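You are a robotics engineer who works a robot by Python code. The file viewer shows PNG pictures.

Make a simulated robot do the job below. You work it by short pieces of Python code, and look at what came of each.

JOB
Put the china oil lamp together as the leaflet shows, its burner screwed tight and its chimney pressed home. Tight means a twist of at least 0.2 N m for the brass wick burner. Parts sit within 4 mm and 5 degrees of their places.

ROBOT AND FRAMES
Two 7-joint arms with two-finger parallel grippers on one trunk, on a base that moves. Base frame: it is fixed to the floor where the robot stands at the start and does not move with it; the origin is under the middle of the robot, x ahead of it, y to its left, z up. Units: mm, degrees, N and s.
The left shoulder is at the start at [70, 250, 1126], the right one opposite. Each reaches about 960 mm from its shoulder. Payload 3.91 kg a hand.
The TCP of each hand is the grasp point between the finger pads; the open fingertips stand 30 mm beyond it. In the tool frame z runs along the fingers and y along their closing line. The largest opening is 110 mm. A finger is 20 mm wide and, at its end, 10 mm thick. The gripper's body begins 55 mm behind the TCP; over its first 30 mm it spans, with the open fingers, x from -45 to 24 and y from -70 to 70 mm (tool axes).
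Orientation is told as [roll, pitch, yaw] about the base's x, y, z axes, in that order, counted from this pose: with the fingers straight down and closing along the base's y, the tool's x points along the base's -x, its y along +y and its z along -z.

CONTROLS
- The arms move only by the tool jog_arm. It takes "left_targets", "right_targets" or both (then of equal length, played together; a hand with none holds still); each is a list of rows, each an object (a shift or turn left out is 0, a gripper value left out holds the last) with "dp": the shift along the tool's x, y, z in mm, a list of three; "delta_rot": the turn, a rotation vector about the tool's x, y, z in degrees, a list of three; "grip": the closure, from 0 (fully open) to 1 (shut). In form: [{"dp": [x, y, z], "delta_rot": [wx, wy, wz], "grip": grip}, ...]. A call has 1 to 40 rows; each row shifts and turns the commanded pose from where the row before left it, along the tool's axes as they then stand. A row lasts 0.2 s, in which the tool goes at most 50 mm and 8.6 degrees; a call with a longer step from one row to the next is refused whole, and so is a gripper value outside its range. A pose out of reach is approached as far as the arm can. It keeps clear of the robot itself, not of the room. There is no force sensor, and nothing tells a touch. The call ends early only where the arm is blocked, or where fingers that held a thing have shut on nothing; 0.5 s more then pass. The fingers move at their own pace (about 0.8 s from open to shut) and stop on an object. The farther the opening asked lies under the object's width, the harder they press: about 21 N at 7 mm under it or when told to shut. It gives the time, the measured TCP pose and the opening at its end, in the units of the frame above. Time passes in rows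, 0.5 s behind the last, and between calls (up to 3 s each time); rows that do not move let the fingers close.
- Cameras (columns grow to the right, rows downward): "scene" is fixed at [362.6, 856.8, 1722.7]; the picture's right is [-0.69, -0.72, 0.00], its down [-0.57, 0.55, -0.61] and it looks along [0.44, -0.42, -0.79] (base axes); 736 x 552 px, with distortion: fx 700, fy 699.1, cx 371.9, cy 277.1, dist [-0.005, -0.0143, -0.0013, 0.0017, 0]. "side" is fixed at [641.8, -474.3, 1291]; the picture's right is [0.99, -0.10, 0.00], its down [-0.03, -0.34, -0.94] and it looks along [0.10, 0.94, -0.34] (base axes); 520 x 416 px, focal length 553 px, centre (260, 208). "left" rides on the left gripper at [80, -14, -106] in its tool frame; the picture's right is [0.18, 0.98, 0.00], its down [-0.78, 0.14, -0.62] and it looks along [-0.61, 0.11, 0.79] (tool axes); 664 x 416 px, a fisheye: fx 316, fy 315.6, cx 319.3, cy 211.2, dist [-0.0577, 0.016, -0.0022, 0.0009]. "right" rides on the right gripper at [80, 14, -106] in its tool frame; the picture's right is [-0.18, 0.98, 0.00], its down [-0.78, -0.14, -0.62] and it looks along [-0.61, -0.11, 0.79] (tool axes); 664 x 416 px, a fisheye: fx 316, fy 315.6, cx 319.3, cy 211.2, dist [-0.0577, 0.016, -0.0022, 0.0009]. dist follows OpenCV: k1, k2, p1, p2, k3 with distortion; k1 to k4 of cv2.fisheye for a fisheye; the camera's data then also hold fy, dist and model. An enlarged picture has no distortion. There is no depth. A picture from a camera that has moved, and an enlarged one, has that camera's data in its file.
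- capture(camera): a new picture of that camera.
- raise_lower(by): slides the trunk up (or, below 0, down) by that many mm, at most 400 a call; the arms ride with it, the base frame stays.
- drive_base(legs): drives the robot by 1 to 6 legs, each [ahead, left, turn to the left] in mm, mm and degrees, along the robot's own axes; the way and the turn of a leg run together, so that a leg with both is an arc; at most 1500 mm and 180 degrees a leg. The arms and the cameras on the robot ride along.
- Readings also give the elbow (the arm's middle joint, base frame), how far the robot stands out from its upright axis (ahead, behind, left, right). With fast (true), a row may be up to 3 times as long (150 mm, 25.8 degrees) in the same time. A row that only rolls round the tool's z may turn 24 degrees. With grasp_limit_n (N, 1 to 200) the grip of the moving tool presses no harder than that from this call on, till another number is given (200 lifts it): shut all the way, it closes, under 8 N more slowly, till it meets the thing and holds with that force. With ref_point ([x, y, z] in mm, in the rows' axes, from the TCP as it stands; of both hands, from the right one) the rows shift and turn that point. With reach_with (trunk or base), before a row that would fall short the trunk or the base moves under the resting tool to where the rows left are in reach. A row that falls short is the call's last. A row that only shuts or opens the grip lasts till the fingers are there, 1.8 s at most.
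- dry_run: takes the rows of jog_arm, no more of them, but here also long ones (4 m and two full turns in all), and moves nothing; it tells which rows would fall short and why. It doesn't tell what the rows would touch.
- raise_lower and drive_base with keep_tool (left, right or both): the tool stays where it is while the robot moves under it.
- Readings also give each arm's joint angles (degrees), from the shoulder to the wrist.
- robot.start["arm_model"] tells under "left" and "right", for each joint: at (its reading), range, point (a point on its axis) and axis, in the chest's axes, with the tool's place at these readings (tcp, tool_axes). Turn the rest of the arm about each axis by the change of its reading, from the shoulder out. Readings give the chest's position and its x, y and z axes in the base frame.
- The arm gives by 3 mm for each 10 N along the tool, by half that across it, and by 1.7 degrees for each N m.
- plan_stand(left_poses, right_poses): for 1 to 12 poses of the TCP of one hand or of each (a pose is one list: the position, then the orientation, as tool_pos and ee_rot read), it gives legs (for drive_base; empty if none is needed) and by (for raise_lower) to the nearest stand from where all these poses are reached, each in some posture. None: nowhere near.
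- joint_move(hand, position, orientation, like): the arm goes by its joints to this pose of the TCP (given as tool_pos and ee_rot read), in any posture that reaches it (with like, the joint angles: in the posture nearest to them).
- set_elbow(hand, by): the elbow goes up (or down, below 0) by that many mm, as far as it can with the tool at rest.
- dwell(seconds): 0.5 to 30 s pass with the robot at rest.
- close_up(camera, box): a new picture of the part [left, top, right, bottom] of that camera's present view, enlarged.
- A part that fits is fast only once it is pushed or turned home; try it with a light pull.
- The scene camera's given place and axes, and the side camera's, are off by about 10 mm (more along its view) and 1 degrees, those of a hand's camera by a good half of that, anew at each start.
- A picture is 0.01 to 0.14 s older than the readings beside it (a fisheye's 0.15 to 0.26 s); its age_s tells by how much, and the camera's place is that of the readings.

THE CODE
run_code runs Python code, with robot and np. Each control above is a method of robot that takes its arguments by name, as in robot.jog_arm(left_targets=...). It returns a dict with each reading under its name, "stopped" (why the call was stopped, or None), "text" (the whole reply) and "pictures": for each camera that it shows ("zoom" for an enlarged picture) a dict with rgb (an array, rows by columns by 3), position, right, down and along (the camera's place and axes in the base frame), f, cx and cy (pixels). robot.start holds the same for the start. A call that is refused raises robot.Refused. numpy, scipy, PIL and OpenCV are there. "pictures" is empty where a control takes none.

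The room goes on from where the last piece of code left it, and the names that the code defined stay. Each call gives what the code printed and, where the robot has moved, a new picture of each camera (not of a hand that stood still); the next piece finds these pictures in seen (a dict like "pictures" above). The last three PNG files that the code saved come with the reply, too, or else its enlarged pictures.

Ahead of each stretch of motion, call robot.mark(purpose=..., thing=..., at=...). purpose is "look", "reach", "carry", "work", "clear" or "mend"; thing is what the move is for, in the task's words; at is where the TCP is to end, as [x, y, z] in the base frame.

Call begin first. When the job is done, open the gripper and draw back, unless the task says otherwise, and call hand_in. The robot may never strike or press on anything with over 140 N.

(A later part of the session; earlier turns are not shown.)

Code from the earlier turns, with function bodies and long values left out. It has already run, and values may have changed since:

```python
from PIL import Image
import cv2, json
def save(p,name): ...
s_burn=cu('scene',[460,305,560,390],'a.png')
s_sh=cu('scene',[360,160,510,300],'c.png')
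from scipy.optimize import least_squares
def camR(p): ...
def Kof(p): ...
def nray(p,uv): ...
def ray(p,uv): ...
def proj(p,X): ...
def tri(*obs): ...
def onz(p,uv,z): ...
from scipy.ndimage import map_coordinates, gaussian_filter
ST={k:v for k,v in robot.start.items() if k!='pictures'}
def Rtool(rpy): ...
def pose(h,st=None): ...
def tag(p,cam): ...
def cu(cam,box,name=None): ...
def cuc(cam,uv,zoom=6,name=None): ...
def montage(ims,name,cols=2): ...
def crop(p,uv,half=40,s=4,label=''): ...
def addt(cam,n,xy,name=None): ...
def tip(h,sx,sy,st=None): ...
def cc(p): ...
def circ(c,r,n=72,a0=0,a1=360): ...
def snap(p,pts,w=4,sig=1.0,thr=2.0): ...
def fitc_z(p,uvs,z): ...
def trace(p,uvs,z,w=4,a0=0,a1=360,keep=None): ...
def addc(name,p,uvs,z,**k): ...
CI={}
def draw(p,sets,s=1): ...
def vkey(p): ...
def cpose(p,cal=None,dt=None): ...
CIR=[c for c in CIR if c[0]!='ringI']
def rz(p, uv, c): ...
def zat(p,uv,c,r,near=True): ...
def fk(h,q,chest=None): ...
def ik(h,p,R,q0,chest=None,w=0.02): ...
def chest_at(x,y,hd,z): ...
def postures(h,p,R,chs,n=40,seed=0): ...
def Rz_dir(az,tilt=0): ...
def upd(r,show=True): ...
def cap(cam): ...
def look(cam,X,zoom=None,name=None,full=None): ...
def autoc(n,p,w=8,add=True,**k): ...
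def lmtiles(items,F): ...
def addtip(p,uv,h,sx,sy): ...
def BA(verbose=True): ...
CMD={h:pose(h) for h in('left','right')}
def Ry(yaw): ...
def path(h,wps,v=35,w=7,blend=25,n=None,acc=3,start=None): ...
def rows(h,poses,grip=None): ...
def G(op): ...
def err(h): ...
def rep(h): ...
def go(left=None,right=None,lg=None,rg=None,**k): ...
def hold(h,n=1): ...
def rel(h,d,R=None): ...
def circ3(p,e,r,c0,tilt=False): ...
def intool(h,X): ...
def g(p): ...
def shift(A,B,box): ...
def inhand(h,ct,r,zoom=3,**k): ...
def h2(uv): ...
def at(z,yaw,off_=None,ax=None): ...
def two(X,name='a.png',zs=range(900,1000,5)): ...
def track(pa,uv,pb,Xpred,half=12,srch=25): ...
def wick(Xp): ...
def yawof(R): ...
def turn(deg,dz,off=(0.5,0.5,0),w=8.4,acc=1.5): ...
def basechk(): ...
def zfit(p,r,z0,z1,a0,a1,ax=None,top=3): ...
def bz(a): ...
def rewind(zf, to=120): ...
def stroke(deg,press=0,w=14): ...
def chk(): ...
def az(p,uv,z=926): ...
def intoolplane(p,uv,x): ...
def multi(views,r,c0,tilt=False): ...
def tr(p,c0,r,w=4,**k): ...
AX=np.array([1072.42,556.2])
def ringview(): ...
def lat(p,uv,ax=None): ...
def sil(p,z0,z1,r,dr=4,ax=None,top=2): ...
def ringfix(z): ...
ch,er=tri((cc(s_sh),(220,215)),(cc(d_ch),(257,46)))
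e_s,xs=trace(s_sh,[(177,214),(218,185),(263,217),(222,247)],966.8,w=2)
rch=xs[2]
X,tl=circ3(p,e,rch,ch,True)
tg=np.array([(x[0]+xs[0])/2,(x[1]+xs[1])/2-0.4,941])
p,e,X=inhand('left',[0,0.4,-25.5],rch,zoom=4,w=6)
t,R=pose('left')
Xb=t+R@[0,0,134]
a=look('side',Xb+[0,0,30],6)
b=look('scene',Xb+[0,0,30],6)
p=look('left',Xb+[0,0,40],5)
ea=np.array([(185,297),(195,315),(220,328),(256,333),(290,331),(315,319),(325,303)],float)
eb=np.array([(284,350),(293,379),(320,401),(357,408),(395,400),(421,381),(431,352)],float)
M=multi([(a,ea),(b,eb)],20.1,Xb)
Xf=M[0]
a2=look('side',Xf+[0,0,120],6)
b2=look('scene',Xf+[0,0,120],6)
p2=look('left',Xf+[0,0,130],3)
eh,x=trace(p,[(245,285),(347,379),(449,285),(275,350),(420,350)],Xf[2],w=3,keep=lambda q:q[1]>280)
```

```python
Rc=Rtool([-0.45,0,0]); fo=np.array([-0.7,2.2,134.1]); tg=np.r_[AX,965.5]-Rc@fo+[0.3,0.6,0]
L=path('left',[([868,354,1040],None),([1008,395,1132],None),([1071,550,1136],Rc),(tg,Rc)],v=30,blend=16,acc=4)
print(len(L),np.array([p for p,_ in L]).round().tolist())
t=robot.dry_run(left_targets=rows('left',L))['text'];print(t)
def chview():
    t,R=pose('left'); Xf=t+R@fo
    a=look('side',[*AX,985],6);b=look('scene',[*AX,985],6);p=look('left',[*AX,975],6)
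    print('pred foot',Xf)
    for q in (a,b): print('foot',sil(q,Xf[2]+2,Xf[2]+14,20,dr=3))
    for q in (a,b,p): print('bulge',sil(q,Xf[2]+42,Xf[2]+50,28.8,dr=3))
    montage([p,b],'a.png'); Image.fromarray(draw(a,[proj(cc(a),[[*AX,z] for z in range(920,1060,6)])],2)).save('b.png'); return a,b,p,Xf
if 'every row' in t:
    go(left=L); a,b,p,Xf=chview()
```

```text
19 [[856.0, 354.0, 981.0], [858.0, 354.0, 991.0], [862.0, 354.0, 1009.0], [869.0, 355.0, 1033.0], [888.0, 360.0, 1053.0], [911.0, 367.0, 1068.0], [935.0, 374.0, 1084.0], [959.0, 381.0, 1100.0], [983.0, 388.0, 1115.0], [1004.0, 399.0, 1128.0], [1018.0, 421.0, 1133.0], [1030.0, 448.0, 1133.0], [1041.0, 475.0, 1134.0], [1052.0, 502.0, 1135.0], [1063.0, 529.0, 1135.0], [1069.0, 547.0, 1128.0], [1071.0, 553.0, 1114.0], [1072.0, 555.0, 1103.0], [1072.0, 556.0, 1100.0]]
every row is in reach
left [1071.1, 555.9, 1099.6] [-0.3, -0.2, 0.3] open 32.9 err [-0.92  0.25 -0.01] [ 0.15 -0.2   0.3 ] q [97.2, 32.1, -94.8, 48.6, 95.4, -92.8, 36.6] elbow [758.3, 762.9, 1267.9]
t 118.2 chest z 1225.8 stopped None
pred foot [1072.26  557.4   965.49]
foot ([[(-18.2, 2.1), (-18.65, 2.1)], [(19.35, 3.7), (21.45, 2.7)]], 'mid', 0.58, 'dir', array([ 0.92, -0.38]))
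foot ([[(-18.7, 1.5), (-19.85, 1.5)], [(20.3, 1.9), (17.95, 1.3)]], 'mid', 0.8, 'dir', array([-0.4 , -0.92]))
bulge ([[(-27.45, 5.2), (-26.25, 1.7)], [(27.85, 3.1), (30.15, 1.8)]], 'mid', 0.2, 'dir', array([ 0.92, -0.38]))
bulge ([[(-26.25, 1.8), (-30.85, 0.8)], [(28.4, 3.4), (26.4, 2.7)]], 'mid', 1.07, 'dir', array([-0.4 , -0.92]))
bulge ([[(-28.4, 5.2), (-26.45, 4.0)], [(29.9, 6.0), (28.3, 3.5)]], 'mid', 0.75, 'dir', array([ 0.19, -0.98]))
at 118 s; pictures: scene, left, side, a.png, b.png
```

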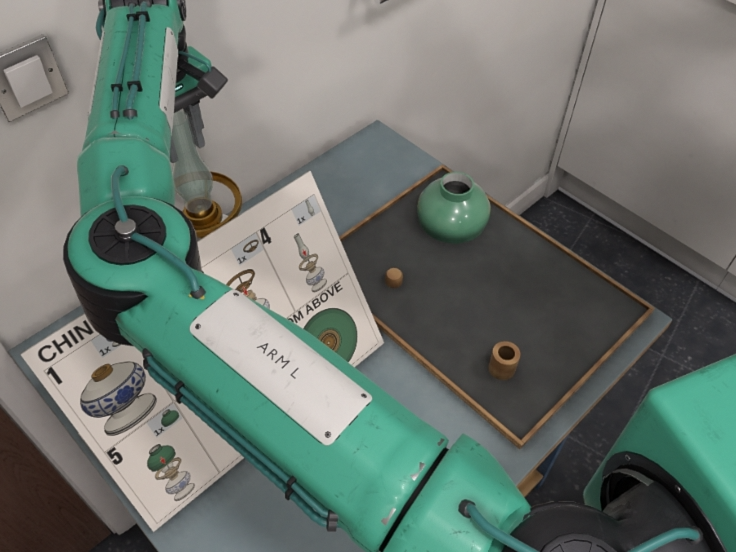

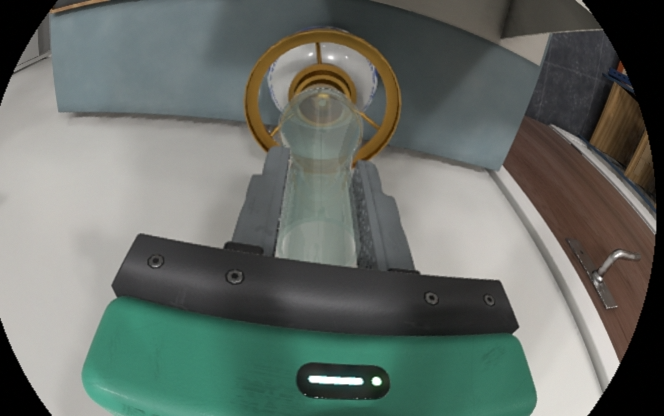

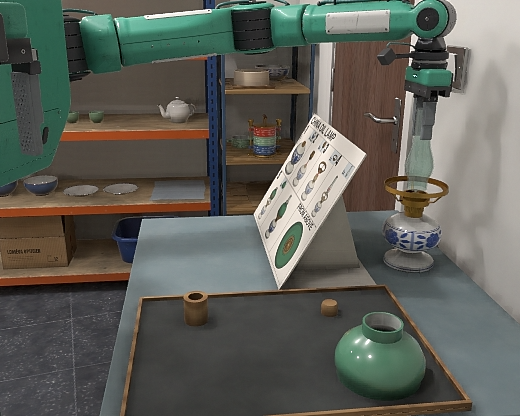

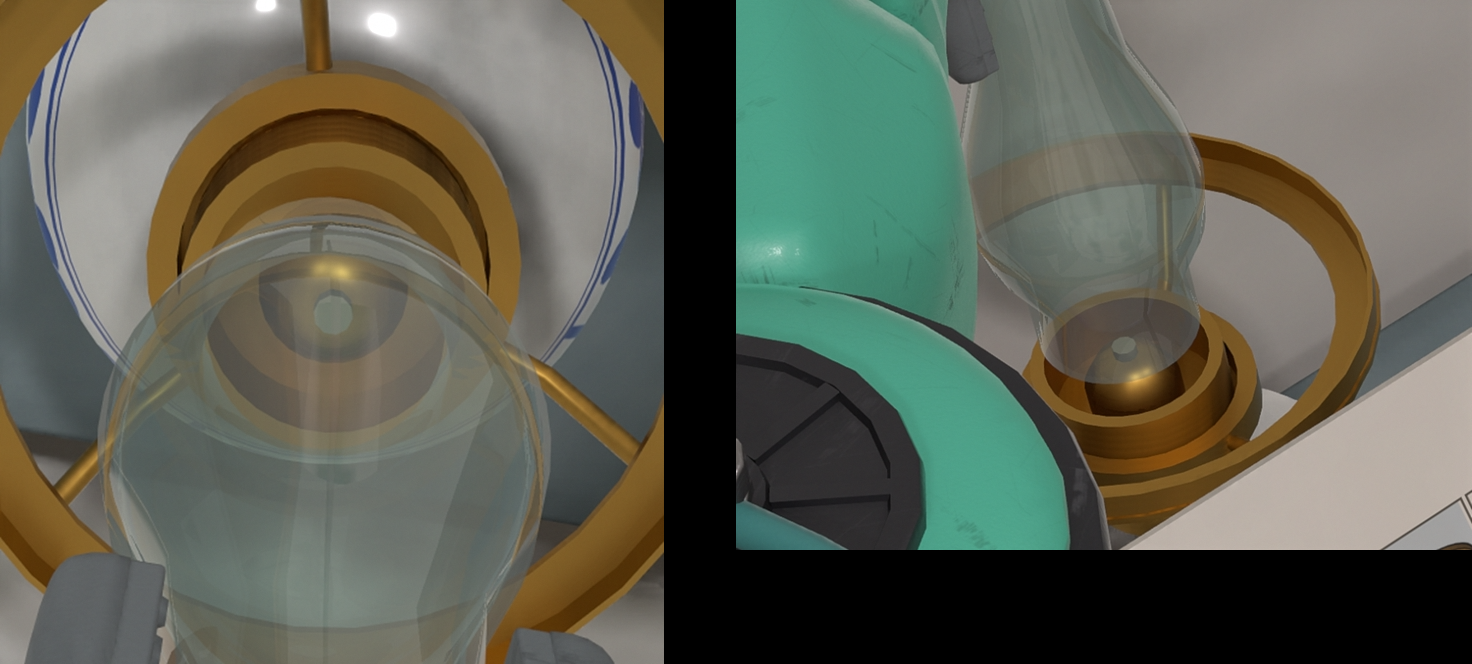

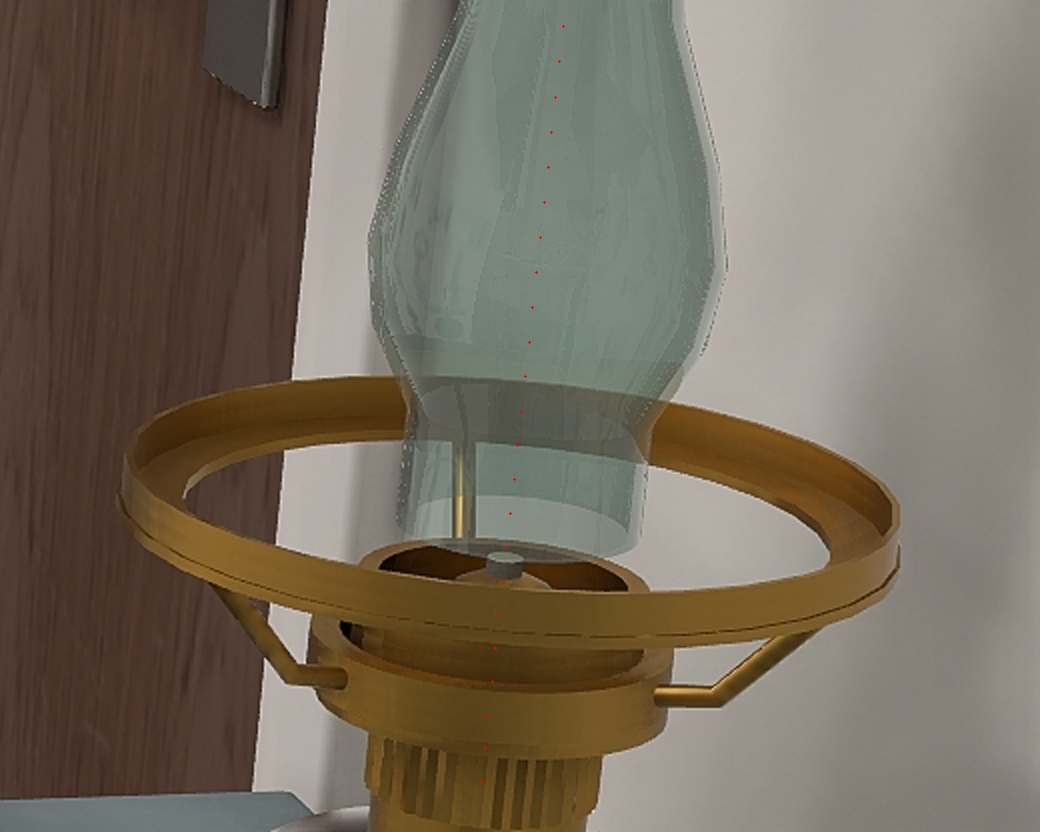

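```python
print('wick',tri((cc(a),h2((505,558))),(cc(b),(388,346))),'hand lat',lat(p,(333,315)))
ea,xa=trace(a,[h2(u) for u in [(415,512),(455,499),(510,495),(575,502),(620,520)]],965.5,w=2,a0=0,a1=140)
eb,xb=trace(b,[(325,362),(350,379),(388,384),(430,372),(458,345)],965.5,w=2,a0=90,a1=220); print(xa,len(ea),xb,len(eb))
eb2,xb2=trace(b,[(316,330),(345,287),(395,273),(440,287),(457,315)],965.5,w=2,a0=-90,a1=50);print(xb2,len(eb2))
def multi2(views,c0):
    S=[(cpose(p)[0],nray(p,e)@cpose(p)[1].T,r) for p,e,r in views]
    f=lambda x:np.concatenate([np.linalg.norm((o+D*((x[2]-o[2])/D[:,2])[:,None]-x)[:,:2],axis=1)-r for o,D,r in S])
    s=least_squares(f,c0,loss='cauchy',f_scale=.15); return s.x,round(float(np.std(s.fun)),2)
M=multi2([(a,ea,18.0),(b,eb,20.05)],Xf); print(M,M[0][:2]-AX)
```

```text
wick (array([1072.3 ,  556.16,  959.98]), [0.1, 0.1]) hand lat [ -0.37 955.27]
[1074.27  556.76   17.78] 68 [1069.71  556.11   16.54] 35
[1074.91  554.44   17.05] 35
(array([1073.71,  555.38,  965.86]), 0.53) [ 1.29 -0.82]
at 118 s; pictures: none, as the robot has not moved
```

```python
AX=np.array([1072.36,556.18])
go(left=path('left',[rel('left',[-1.3,0.8,-7.3])],v=3.5,acc=1))
def chview(show=True):
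    t,R=pose('left'); Xf=t+R@fo
    a=look('side',[*AX,985],6);b=look('scene',[*AX,985],6);p=look('left',[*AX,975],6)
    print('pred foot',Xf)
    for q in (a,b): print('foot',sil(q,Xf[2]+2,Xf[2]+14,20,dr=3,top=3)[0])
    for q in (a,b,p): print('bulge',sil(q,Xf[2]+44,Xf[2]+50,28.8,dr=3,top=3)[0])
    montage([p,b],'a.png'); Image.fromarray(draw(a,[proj(cc(a),[[*AX,z] for z in range(920,1060,6)])],2)).save('b.png'); return a,b,p,Xf
a_h,b_h=a,b
a,b,p,Xf=chview()
```

```text
left [1070.9, 555.9, 1091.7] [-0.3, -0.1, 0.3] open 32.9 err [ 0.18 -0.55 -0.61] [ 0.15 -0.1   0.3 ] q [96.7, 32.5, -94.7, 49.3, 95.2, -92.3, 36.9] elbow [757.2, 764.5, 1267.9]
t 119.2 chest z 1225.8 stopped None
pred foot [1071.83  557.4   957.59]
foot [[(-20.05, 3.5), (-17.95, 2.3), (-17.3, 1.1)], [(17.95, 3.3), (20.1, 2.9), (19.05, 1.9)]]
foot [[(-19.0, 2.1), (-20.15, 1.8), (-18.5, 1.4)], [(19.9, 1.8), (18.8, 1.0), (17.45, 0.9)]]
bulge [[(-28.9, 5.3), (-27.05, 1.1), (-27.75, 1.0)], [(26.65, 3.2), (28.7, 1.9), (27.75, 1.3)]]
bulge [[(-28.35, 3.7), (-27.3, 2.5), (-26.35, 1.6)], [(26.25, 1.9), (28.65, 1.7), (26.8, 1.1)]]
bulge [[(-28.35, 3.7), (-26.2, 2.1), (-29.05, 1.9)], [(29.1, 3.0), (28.5, 2.4), (27.5, 2.2)]]
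at 119 s; pictures: scene, left, side, a.png, b.png
```

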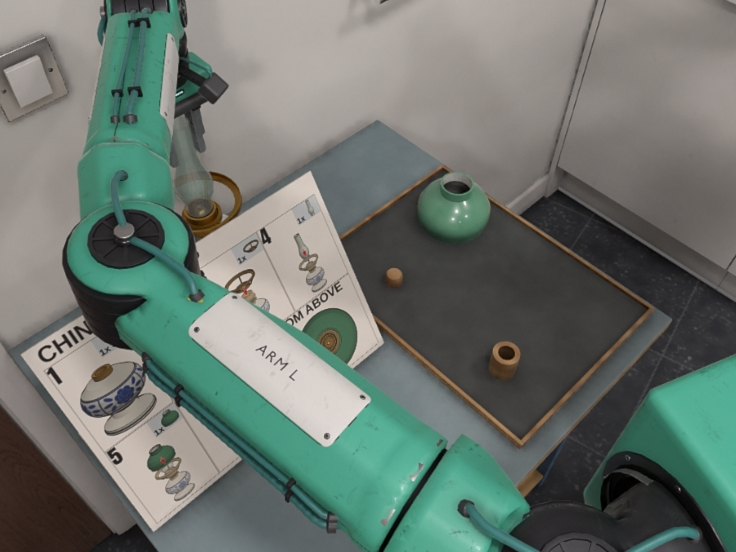

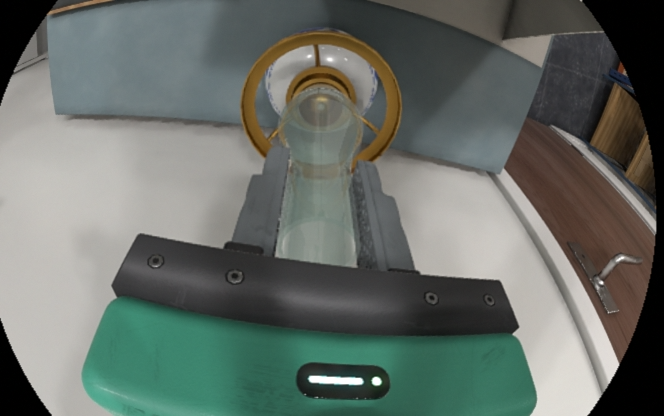

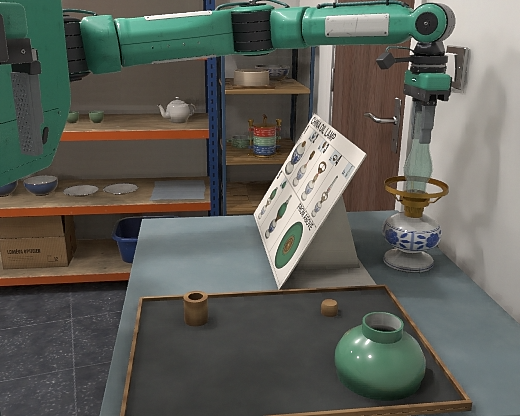

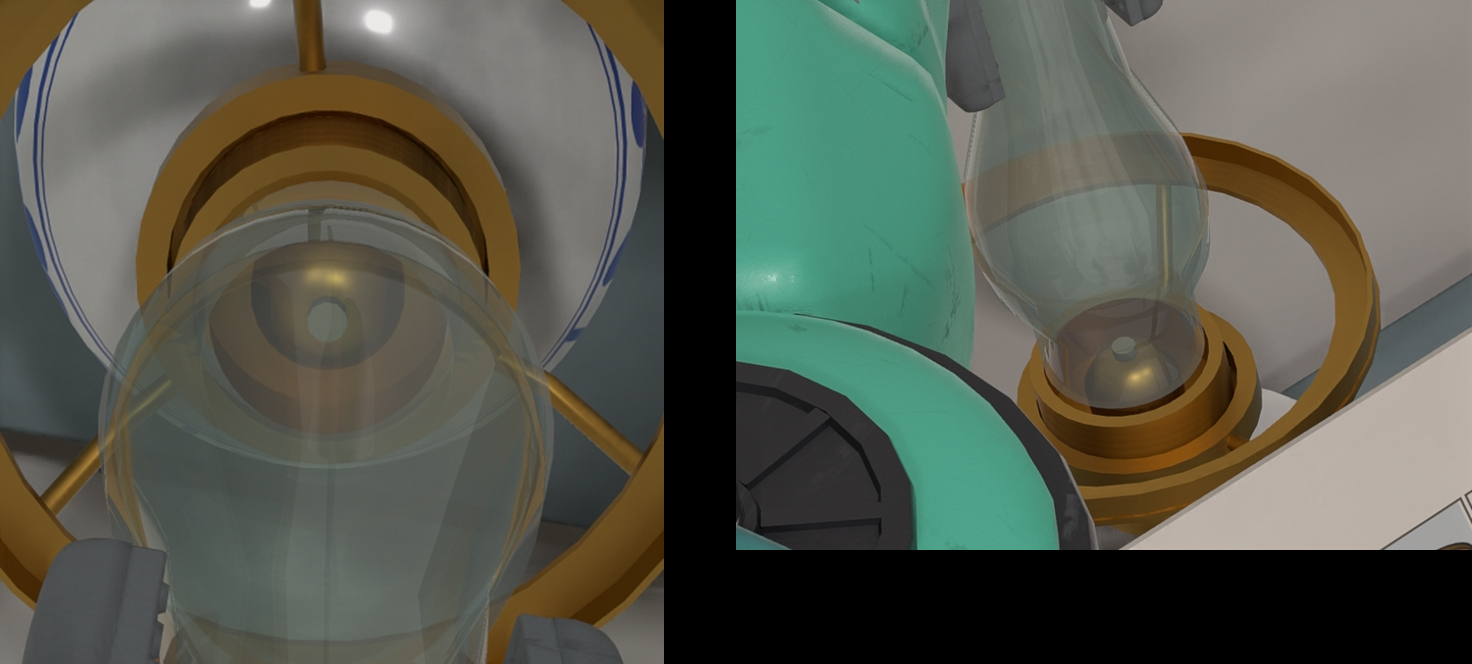

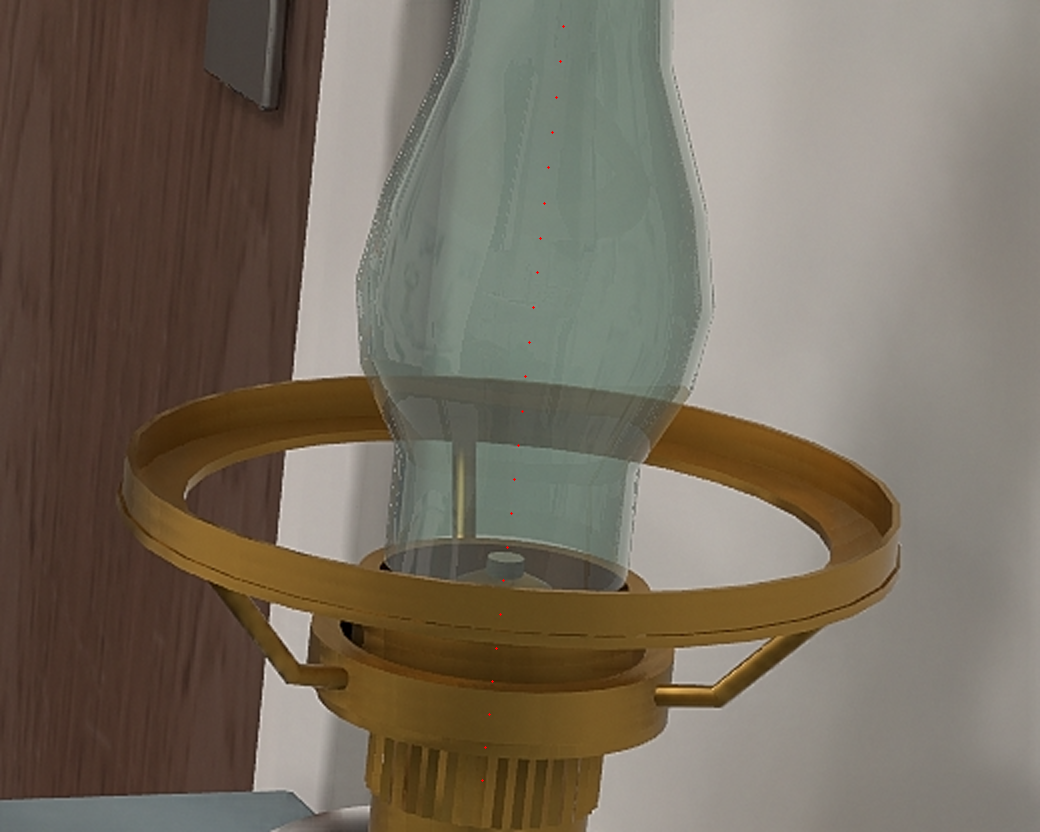

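```python
cb=CI['burnO']; pv=[p_ for n,p_,e in CIR if n=='burnO' and p_['cam']=='left'][0]
print('gallery depth',cb[2]-zat(pv,(326,431),cb,20.47,False),cb[2]-zat(s_burn,(365,179),cb,20.47,False))
aref=a; zref=958.0; href=cuc('left',(320,200),4)
def chz(guess):
    a=look('side',[*AX,985],6); A,B=g(aref),g(a); x0,y0,x1,y1=300,12,368,130
    dq=proj(cc(a),[*AX,1020+guess-zref])[0]-proj(cc(aref),[*AX,1020])[0]; best=[]
    T=A[y0:y1,x0:x1]; T=cv2.Sobel(gaussian_filter(T,1),cv2.CV_32F,1,0)
    zs=np.arange(936,960,.1)
    for z in zs:
        d=proj(cc(a),[*AX,1020+z-zref])[0]-proj(cc(aref),[*AX,1020])[0]; sc=[]
        for dx in np.arange(-5,5.1,.5):
            S=cv2.getRectSubPix(B,(x1-x0,y1-y0),((x0+x1-1)/2+d[0]+dx,(y0+y1-1)/2+d[1])); S=cv2.Sobel(gaussian_filter(S,1),cv2.CV_32F,1,0)
            sc.append(np.corrcoef(S.ravel(),T.ravel())[0,1])
        best.append((max(sc),np.argmax(sc)*.5-5))
    i=int(np.argmax([b[0] for b in best])); h=cuc('left',(320,200),4)
    print('chimney foot z',round(zs[i],1),best[i]); return zs[i],a,h
robot.mark(purpose='work',thing='chimney',at=[1072,556,1074])
go(left=path('left',[rel('left',[0,0,-7])],v=2.5,acc=1))
z,a,h=chz(951)
if z<953:
    go(left=path('left',[rel('left',[0,0,-12])],v=3,acc=1)); z,a,h=chz(941)
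b=look('scene',[*AX,985],6); montage([href,h,a,b],'a.png')
```

```text
gallery depth 15.8681223745034 15.568122374503446
left [1070.7, 555.6, 1085.6] [-0.3, -0.2, 0.3] open 32.9 err [-0.02 -0.85  0.29] [ 0.15 -0.2   0.3 ] q [96.8, 32.5, -96.4, 49.5, 96.4, -91.1, 36.9] elbow [757.2, 764.5, 1267.9]
t 120.5 chest z 1225.8 stopped None
chimney foot z 950.7 (np.float64(0.9777615260276714), np.float64(1.0))
left [1070.6, 556.5, 1074.9] [-0.3, -0.1, 0.3] open 32.9 err [-0.12  0.05  1.59] [ 0.15 -0.1   0.3 ] q [95.8, 32.6, -96.2, 49.6, 96.0, -90.3, 36.9] elbow [758.8, 765.1, 1259.6]
t 122.0 chest z 1225.8 stopped None
chimney foot z 940.5 (np.float64(0.9717305605585588), np.float64(-1.5))
at 122 s; pictures: scene, left, side, a.png
```

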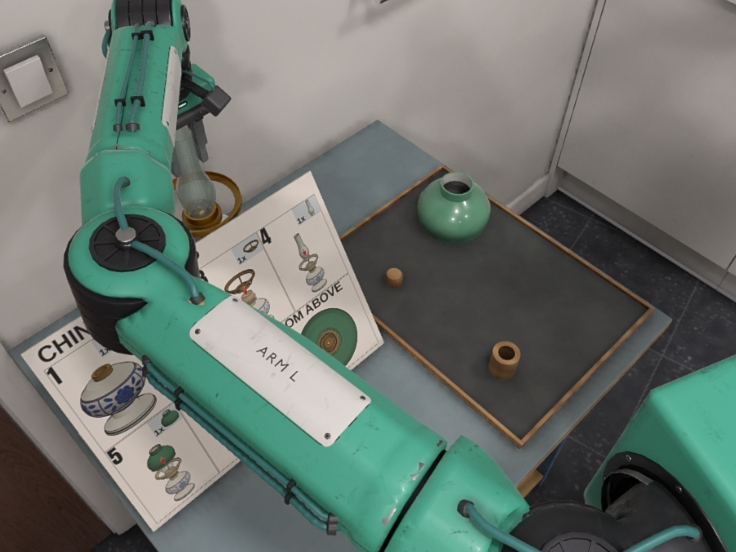

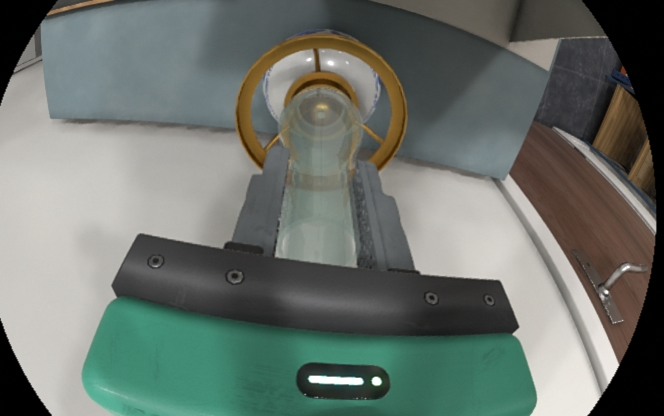

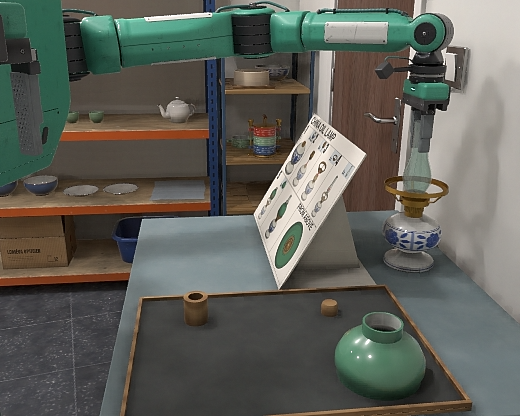

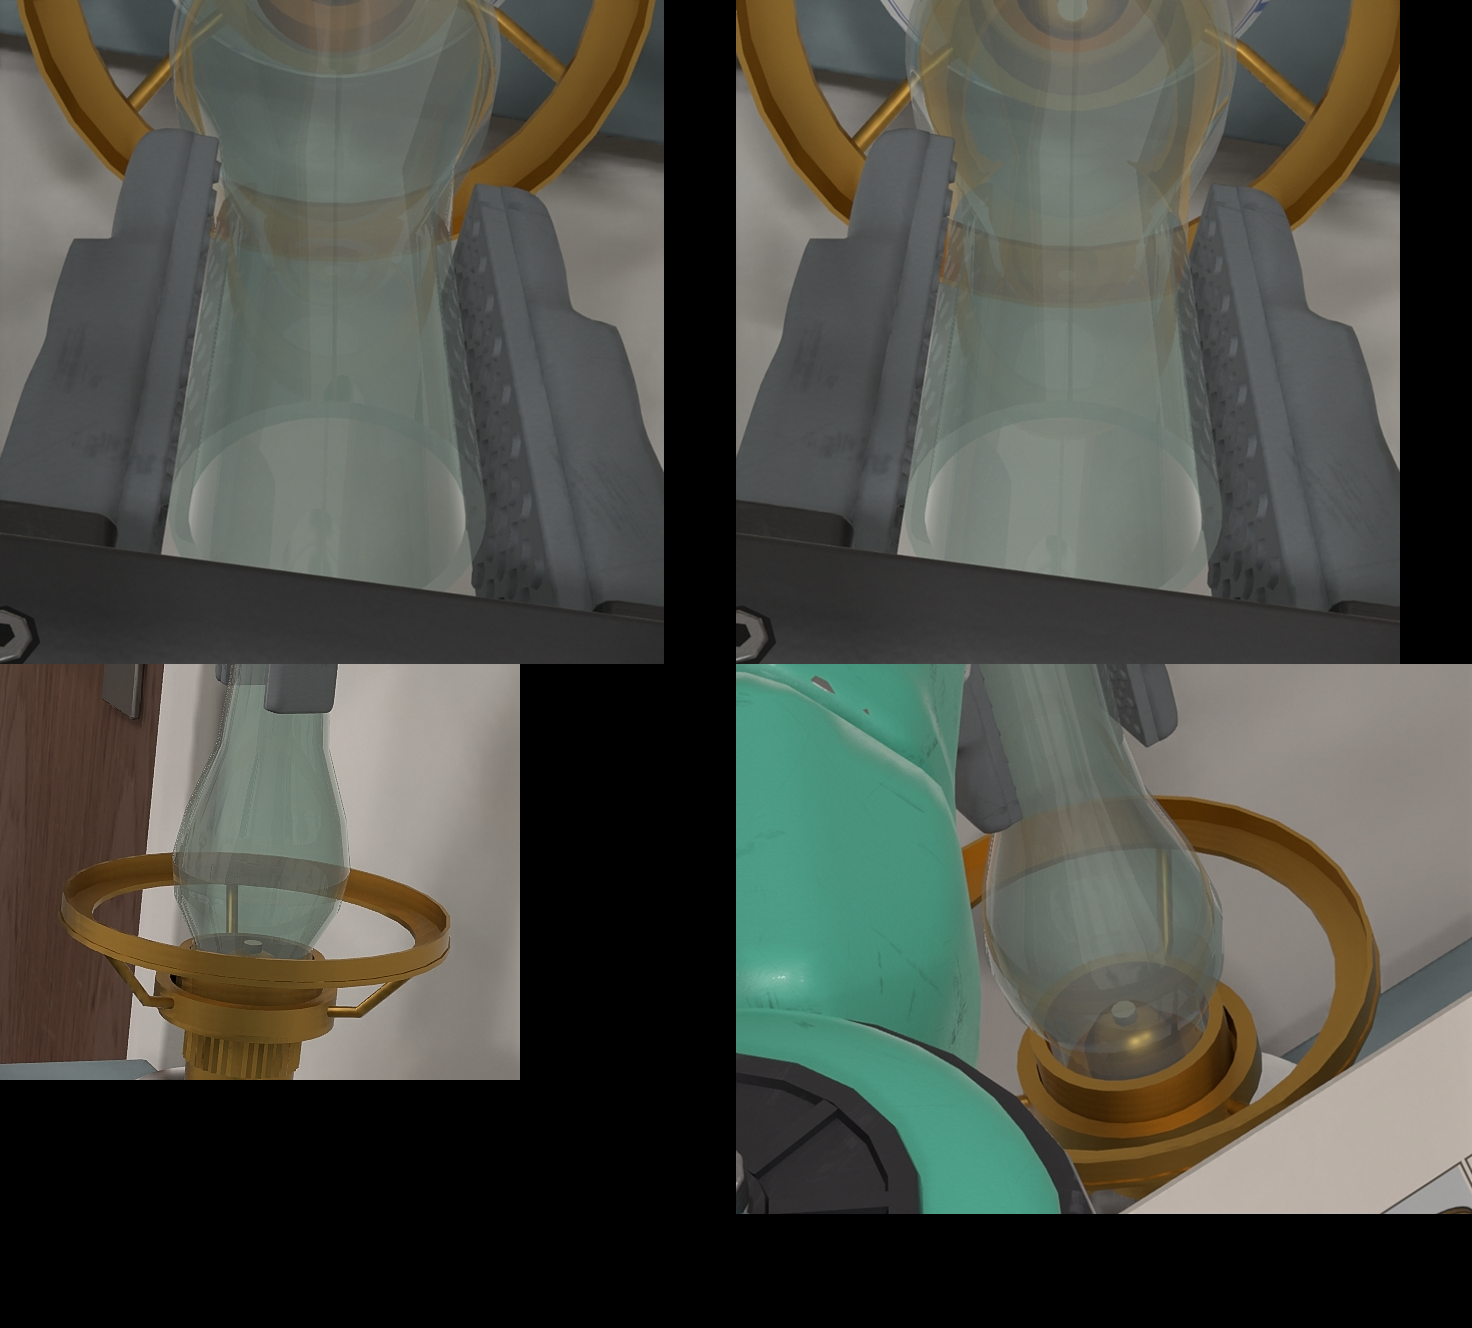

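```python
p0,R=CMD['left']; pneutral=p0+[0,0,1.4]
go(left=[(p0+[0,0,z],R) for z in (-1.5,-3.5,-5,-6,-6)])
z,a,h=chz(941); montage([href,h],'a.png'); print('slip px',shift(href,h,(250,380,420,450)))
```

```text
left [1070.1, 556.5, 1074.9] [-0.5, -0.6, 0.1] open 32.9 err [-0.62  0.05  7.59] [-0.05 -0.6   0.1 ] q [95.7, 32.8, -96.1, 50.0, 95.6, -89.9, 37.2] elbow [757.2, 767.8, 1257.1]
t 123.0 chest z 1226.5 stopped None
chimney foot z 939.3 (np.float64(0.9690690327504855), np.float64(-0.5))
slip px ([-1.149999976158142, 5.052000045776367], 0.902)
at 123 s; pictures: scene, side, a.png
```

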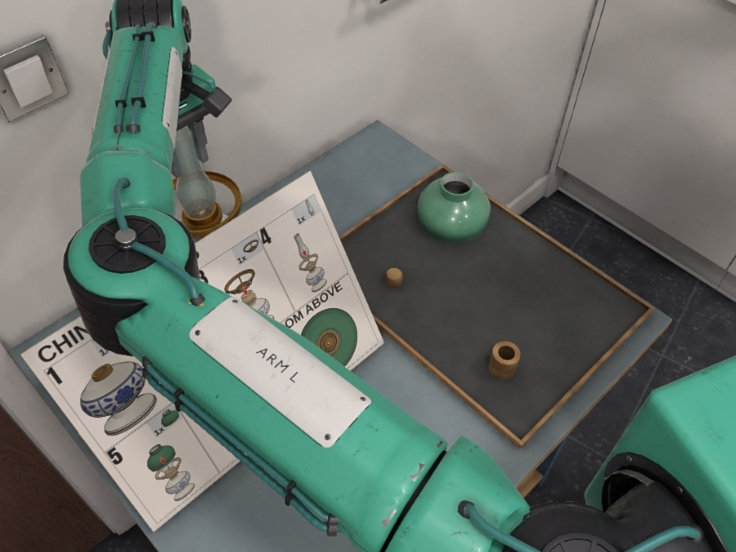

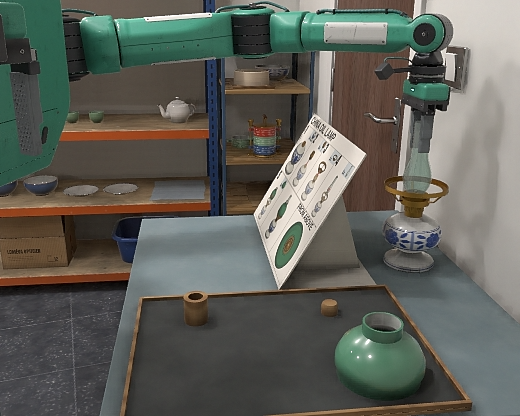

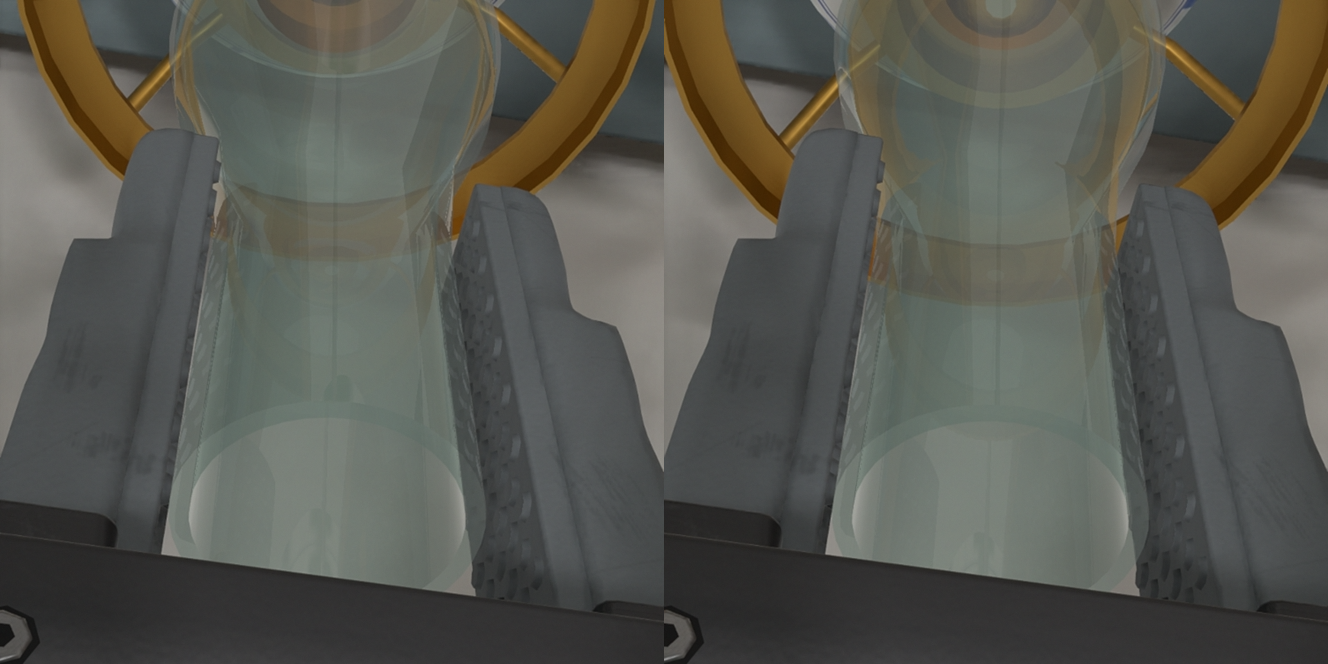

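```python
a_press=a; h_press=h
p0,R=CMD['left']
go(left=[(np.r_[p0[:2],z],R) for z in (1070,1073,1075,1075.8)])
z,a,h=chz(941); print('slip px',shift(href,h,(250,380,420,450)))
print('finger px',shift(a_press,a,(255,20,345,60)),'ring px',shift(a_press,a,(120,320,400,410)),'mm/px',1150/a['f'])
montage([a_press,a],'a.png')
```

```text
left [1070.7, 556.2, 1074.9] [-0.3, -0.2, 0.2] open 32.9 err [-0.02 -0.25 -0.9 ] [ 0.15 -0.2   0.2 ] q [95.8, 32.7, -95.9, 49.9, 95.6, -90.4, 37.3] elbow [756.9, 767.9, 1260.6]
t 124.0 chest z 1225.7 stopped None
chimney foot z 939.4 (np.float64(0.9740093292907526), np.float64(0.0))
slip px ([-3.4140000343322754, 5.3379998207092285], 0.52)
finger px ([0.7680000066757202, -0.0820000022649765], 0.999) ring px ([0.0729999989271164, -0.003000000026077032], 0.999) mm/px 0.3465838883698502
at 124 s; pictures: scene, side, a.png
```

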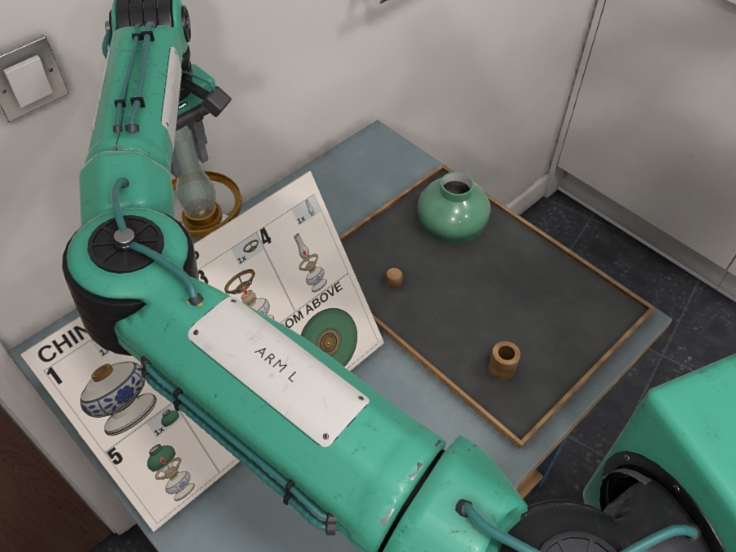

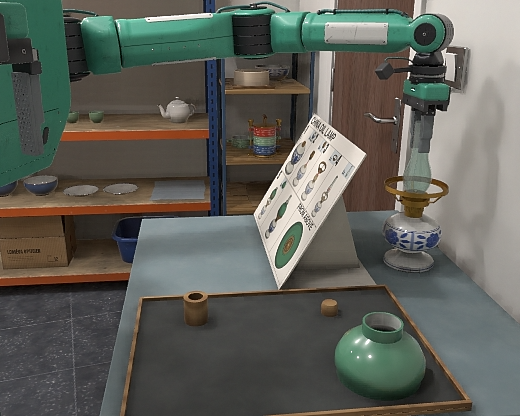

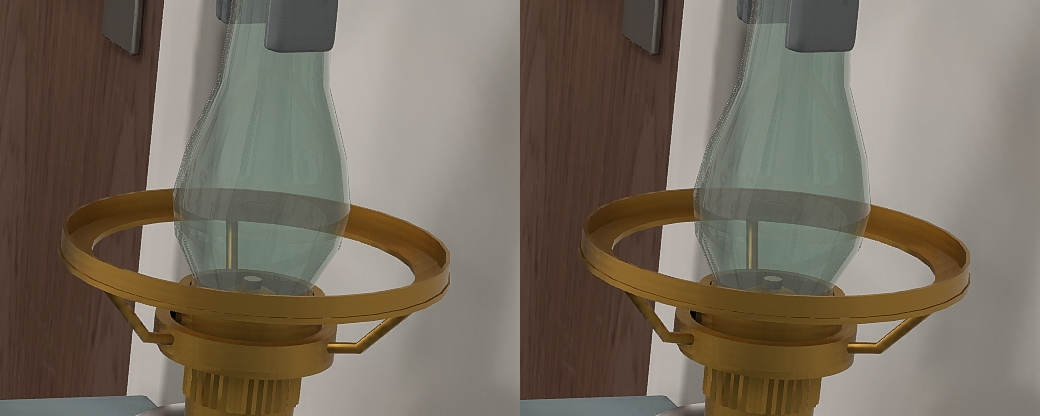

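```python
c0=np.array([*AX,966.0])
def camz(p):
    e,x=tr(p,c0,52.7,w=9,keep=lambda q:(q[0]<150 or q[0]>515) and q[1]<130 or (250<q[0]<420 and q[1]>150)); X,_=circ3(p,e,52.7,c0); return p['tool'][0][2]-X[2],len(e),e
r0=camz(href); r1=camz(h); r2=camz(h_press); print(r0[:2],r1[:2],r2[:2],'true drop',r0[0]-r1[0],'commanded drop',1092.3-1075.8)
b=look('scene',[*AX,985],6)
uv,s=track(b_h,(243,72),b,onz(cc(b_h),(243,72),1069.6)-[0,0,26],18,25)
o,d=ray(cc(b),uv); X0=onz(cc(b_h),(243,72),1069.6)+[-1.3,.8,0]; print(s,'tip z now',rz(b,uv,X0),'-> drop',1069.6-rz(b,uv,X0)[1],'commanded',1099.6-1075.8)
montage([draw(href,[r0[2]]),draw(h,[r1[2]])],'a.png')
```

```text
(np.float64(126.01850269407237), 20) (np.float64(108.86143370787795), 19) (np.float64(109.08424487353204), 17) true drop 17.157068986194417 commanded drop 16.5
0.91682625 tip z now [   0.2 1043.9] -> drop 25.699999999999818 commanded 23.799999999999955
at 124 s; pictures: a.png
```

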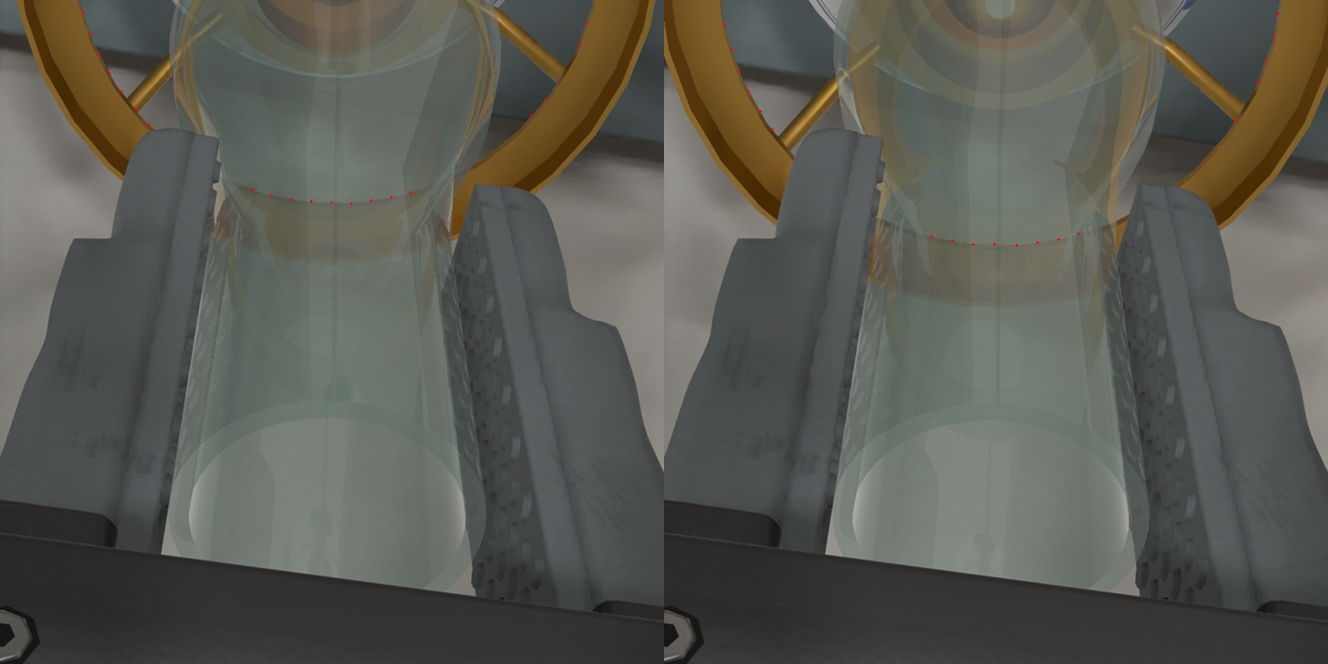

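```python
p0,R=CMD['left']
go(left=[(p0+[0,0,z],R) for z in (0.8,1.6)])
z,a,h=chz(941)
print('finger px',shift(a_press,a,(255,20,345,60)),'ring px',shift(a_press,a,(120,320,400,410)),camz(h)[:2])
montage([a_press,a],'a.png')
```

```text
left [1070.0, 555.8, 1078.1] [-0.4, -0.5, 0.2] open 32.9 err [-0.72 -0.65  0.7 ] [ 0.05 -0.5   0.2 ] q [96.0, 32.8, -95.9, 50.1, 95.5, -90.5, 37.3] elbow [756.0, 766.7, 1261.6]
t 124.8 chest z 1226.8 stopped None
chimney foot z 942.8 (np.float64(0.9690243033217589), np.float64(-0.5))
finger px ([1.0110000371932983, -10.60099983215332], 0.999) ring px ([0.09700000286102295, -0.054999999701976776], 0.999) (np.float64(111.35921342358438), 20)
at 125 s; pictures: scene, left, side, a.png
```

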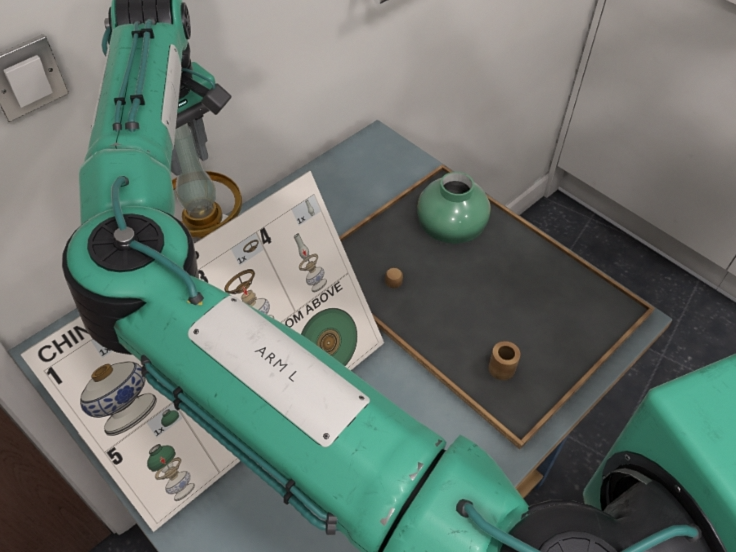

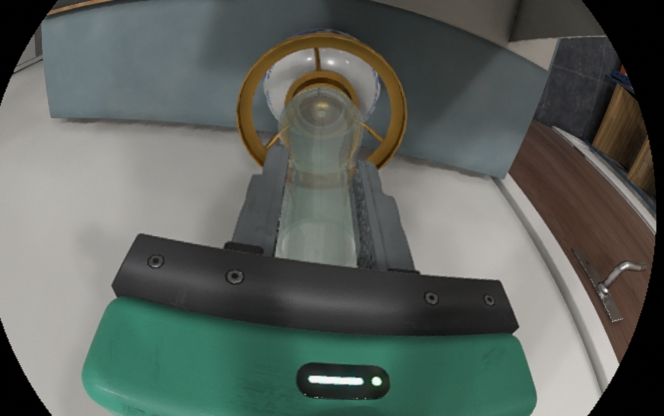

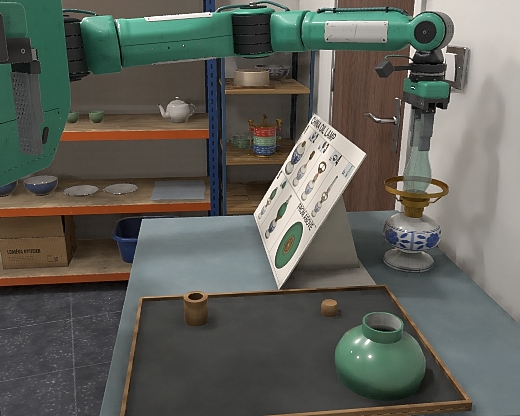

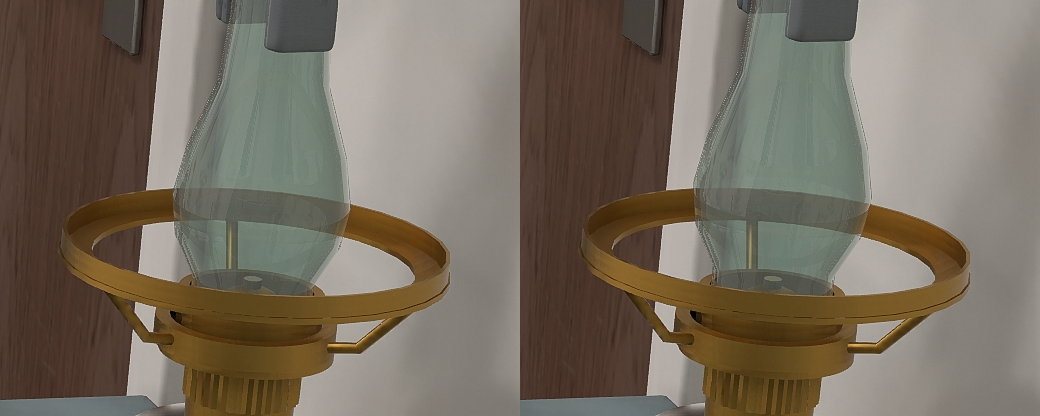

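```python
robot.mark(purpose='work',thing='chimney',at=[1071,556,1074])
p0,R=CMD['left']
go(left=path('left',[(np.r_[p0[:2],1093.6],None)],v=6,acc=1.5))
a,b,p,Xf=chview()
```

```text
left [1069.7, 555.5, 1092.9] [-0.4, -0.1, 0.1] open 32.9 err [-1.02 -0.95 -0.7 ] [ 0.05 -0.1   0.1 ] q [97.0, 32.3, -95.2, 49.1, 95.7, -92.2, 36.8] elbow [757.5, 765.3, 1266.5]
t 126.1 chest z 1226.7 stopped None
pred foot [1070.63  556.77  958.79]
foot [[(-20.1, 3.5), (-18.0, 2.6), (-17.4, 1.2)], [(17.9, 3.6), (20.05, 3.2), (19.0, 1.7)]]
foot [[(-18.55, 1.9), (-19.7, 1.6), (-18.0, 1.4)], [(20.35, 1.5), (19.3, 1.1), (18.0, 0.9)]]
bulge [[(-28.95, 5.2), (-27.0, 1.5), (-27.9, 1.0)], [(26.65, 3.5), (28.9, 2.0), (27.9, 1.5)]]
bulge [[(-28.1, 3.8), (-26.95, 2.9), (-29.0, 0.7)], [(26.65, 2.0), (29.55, 1.8), (27.8, 1.5)]]
bulge [[(-28.55, 3.8), (-29.1, 1.8), (-26.25, 1.3)], [(28.9, 3.3), (27.3, 2.6), (28.3, 2.4)]]
at 126 s; pictures: scene, left, side, a.png, b.png
```

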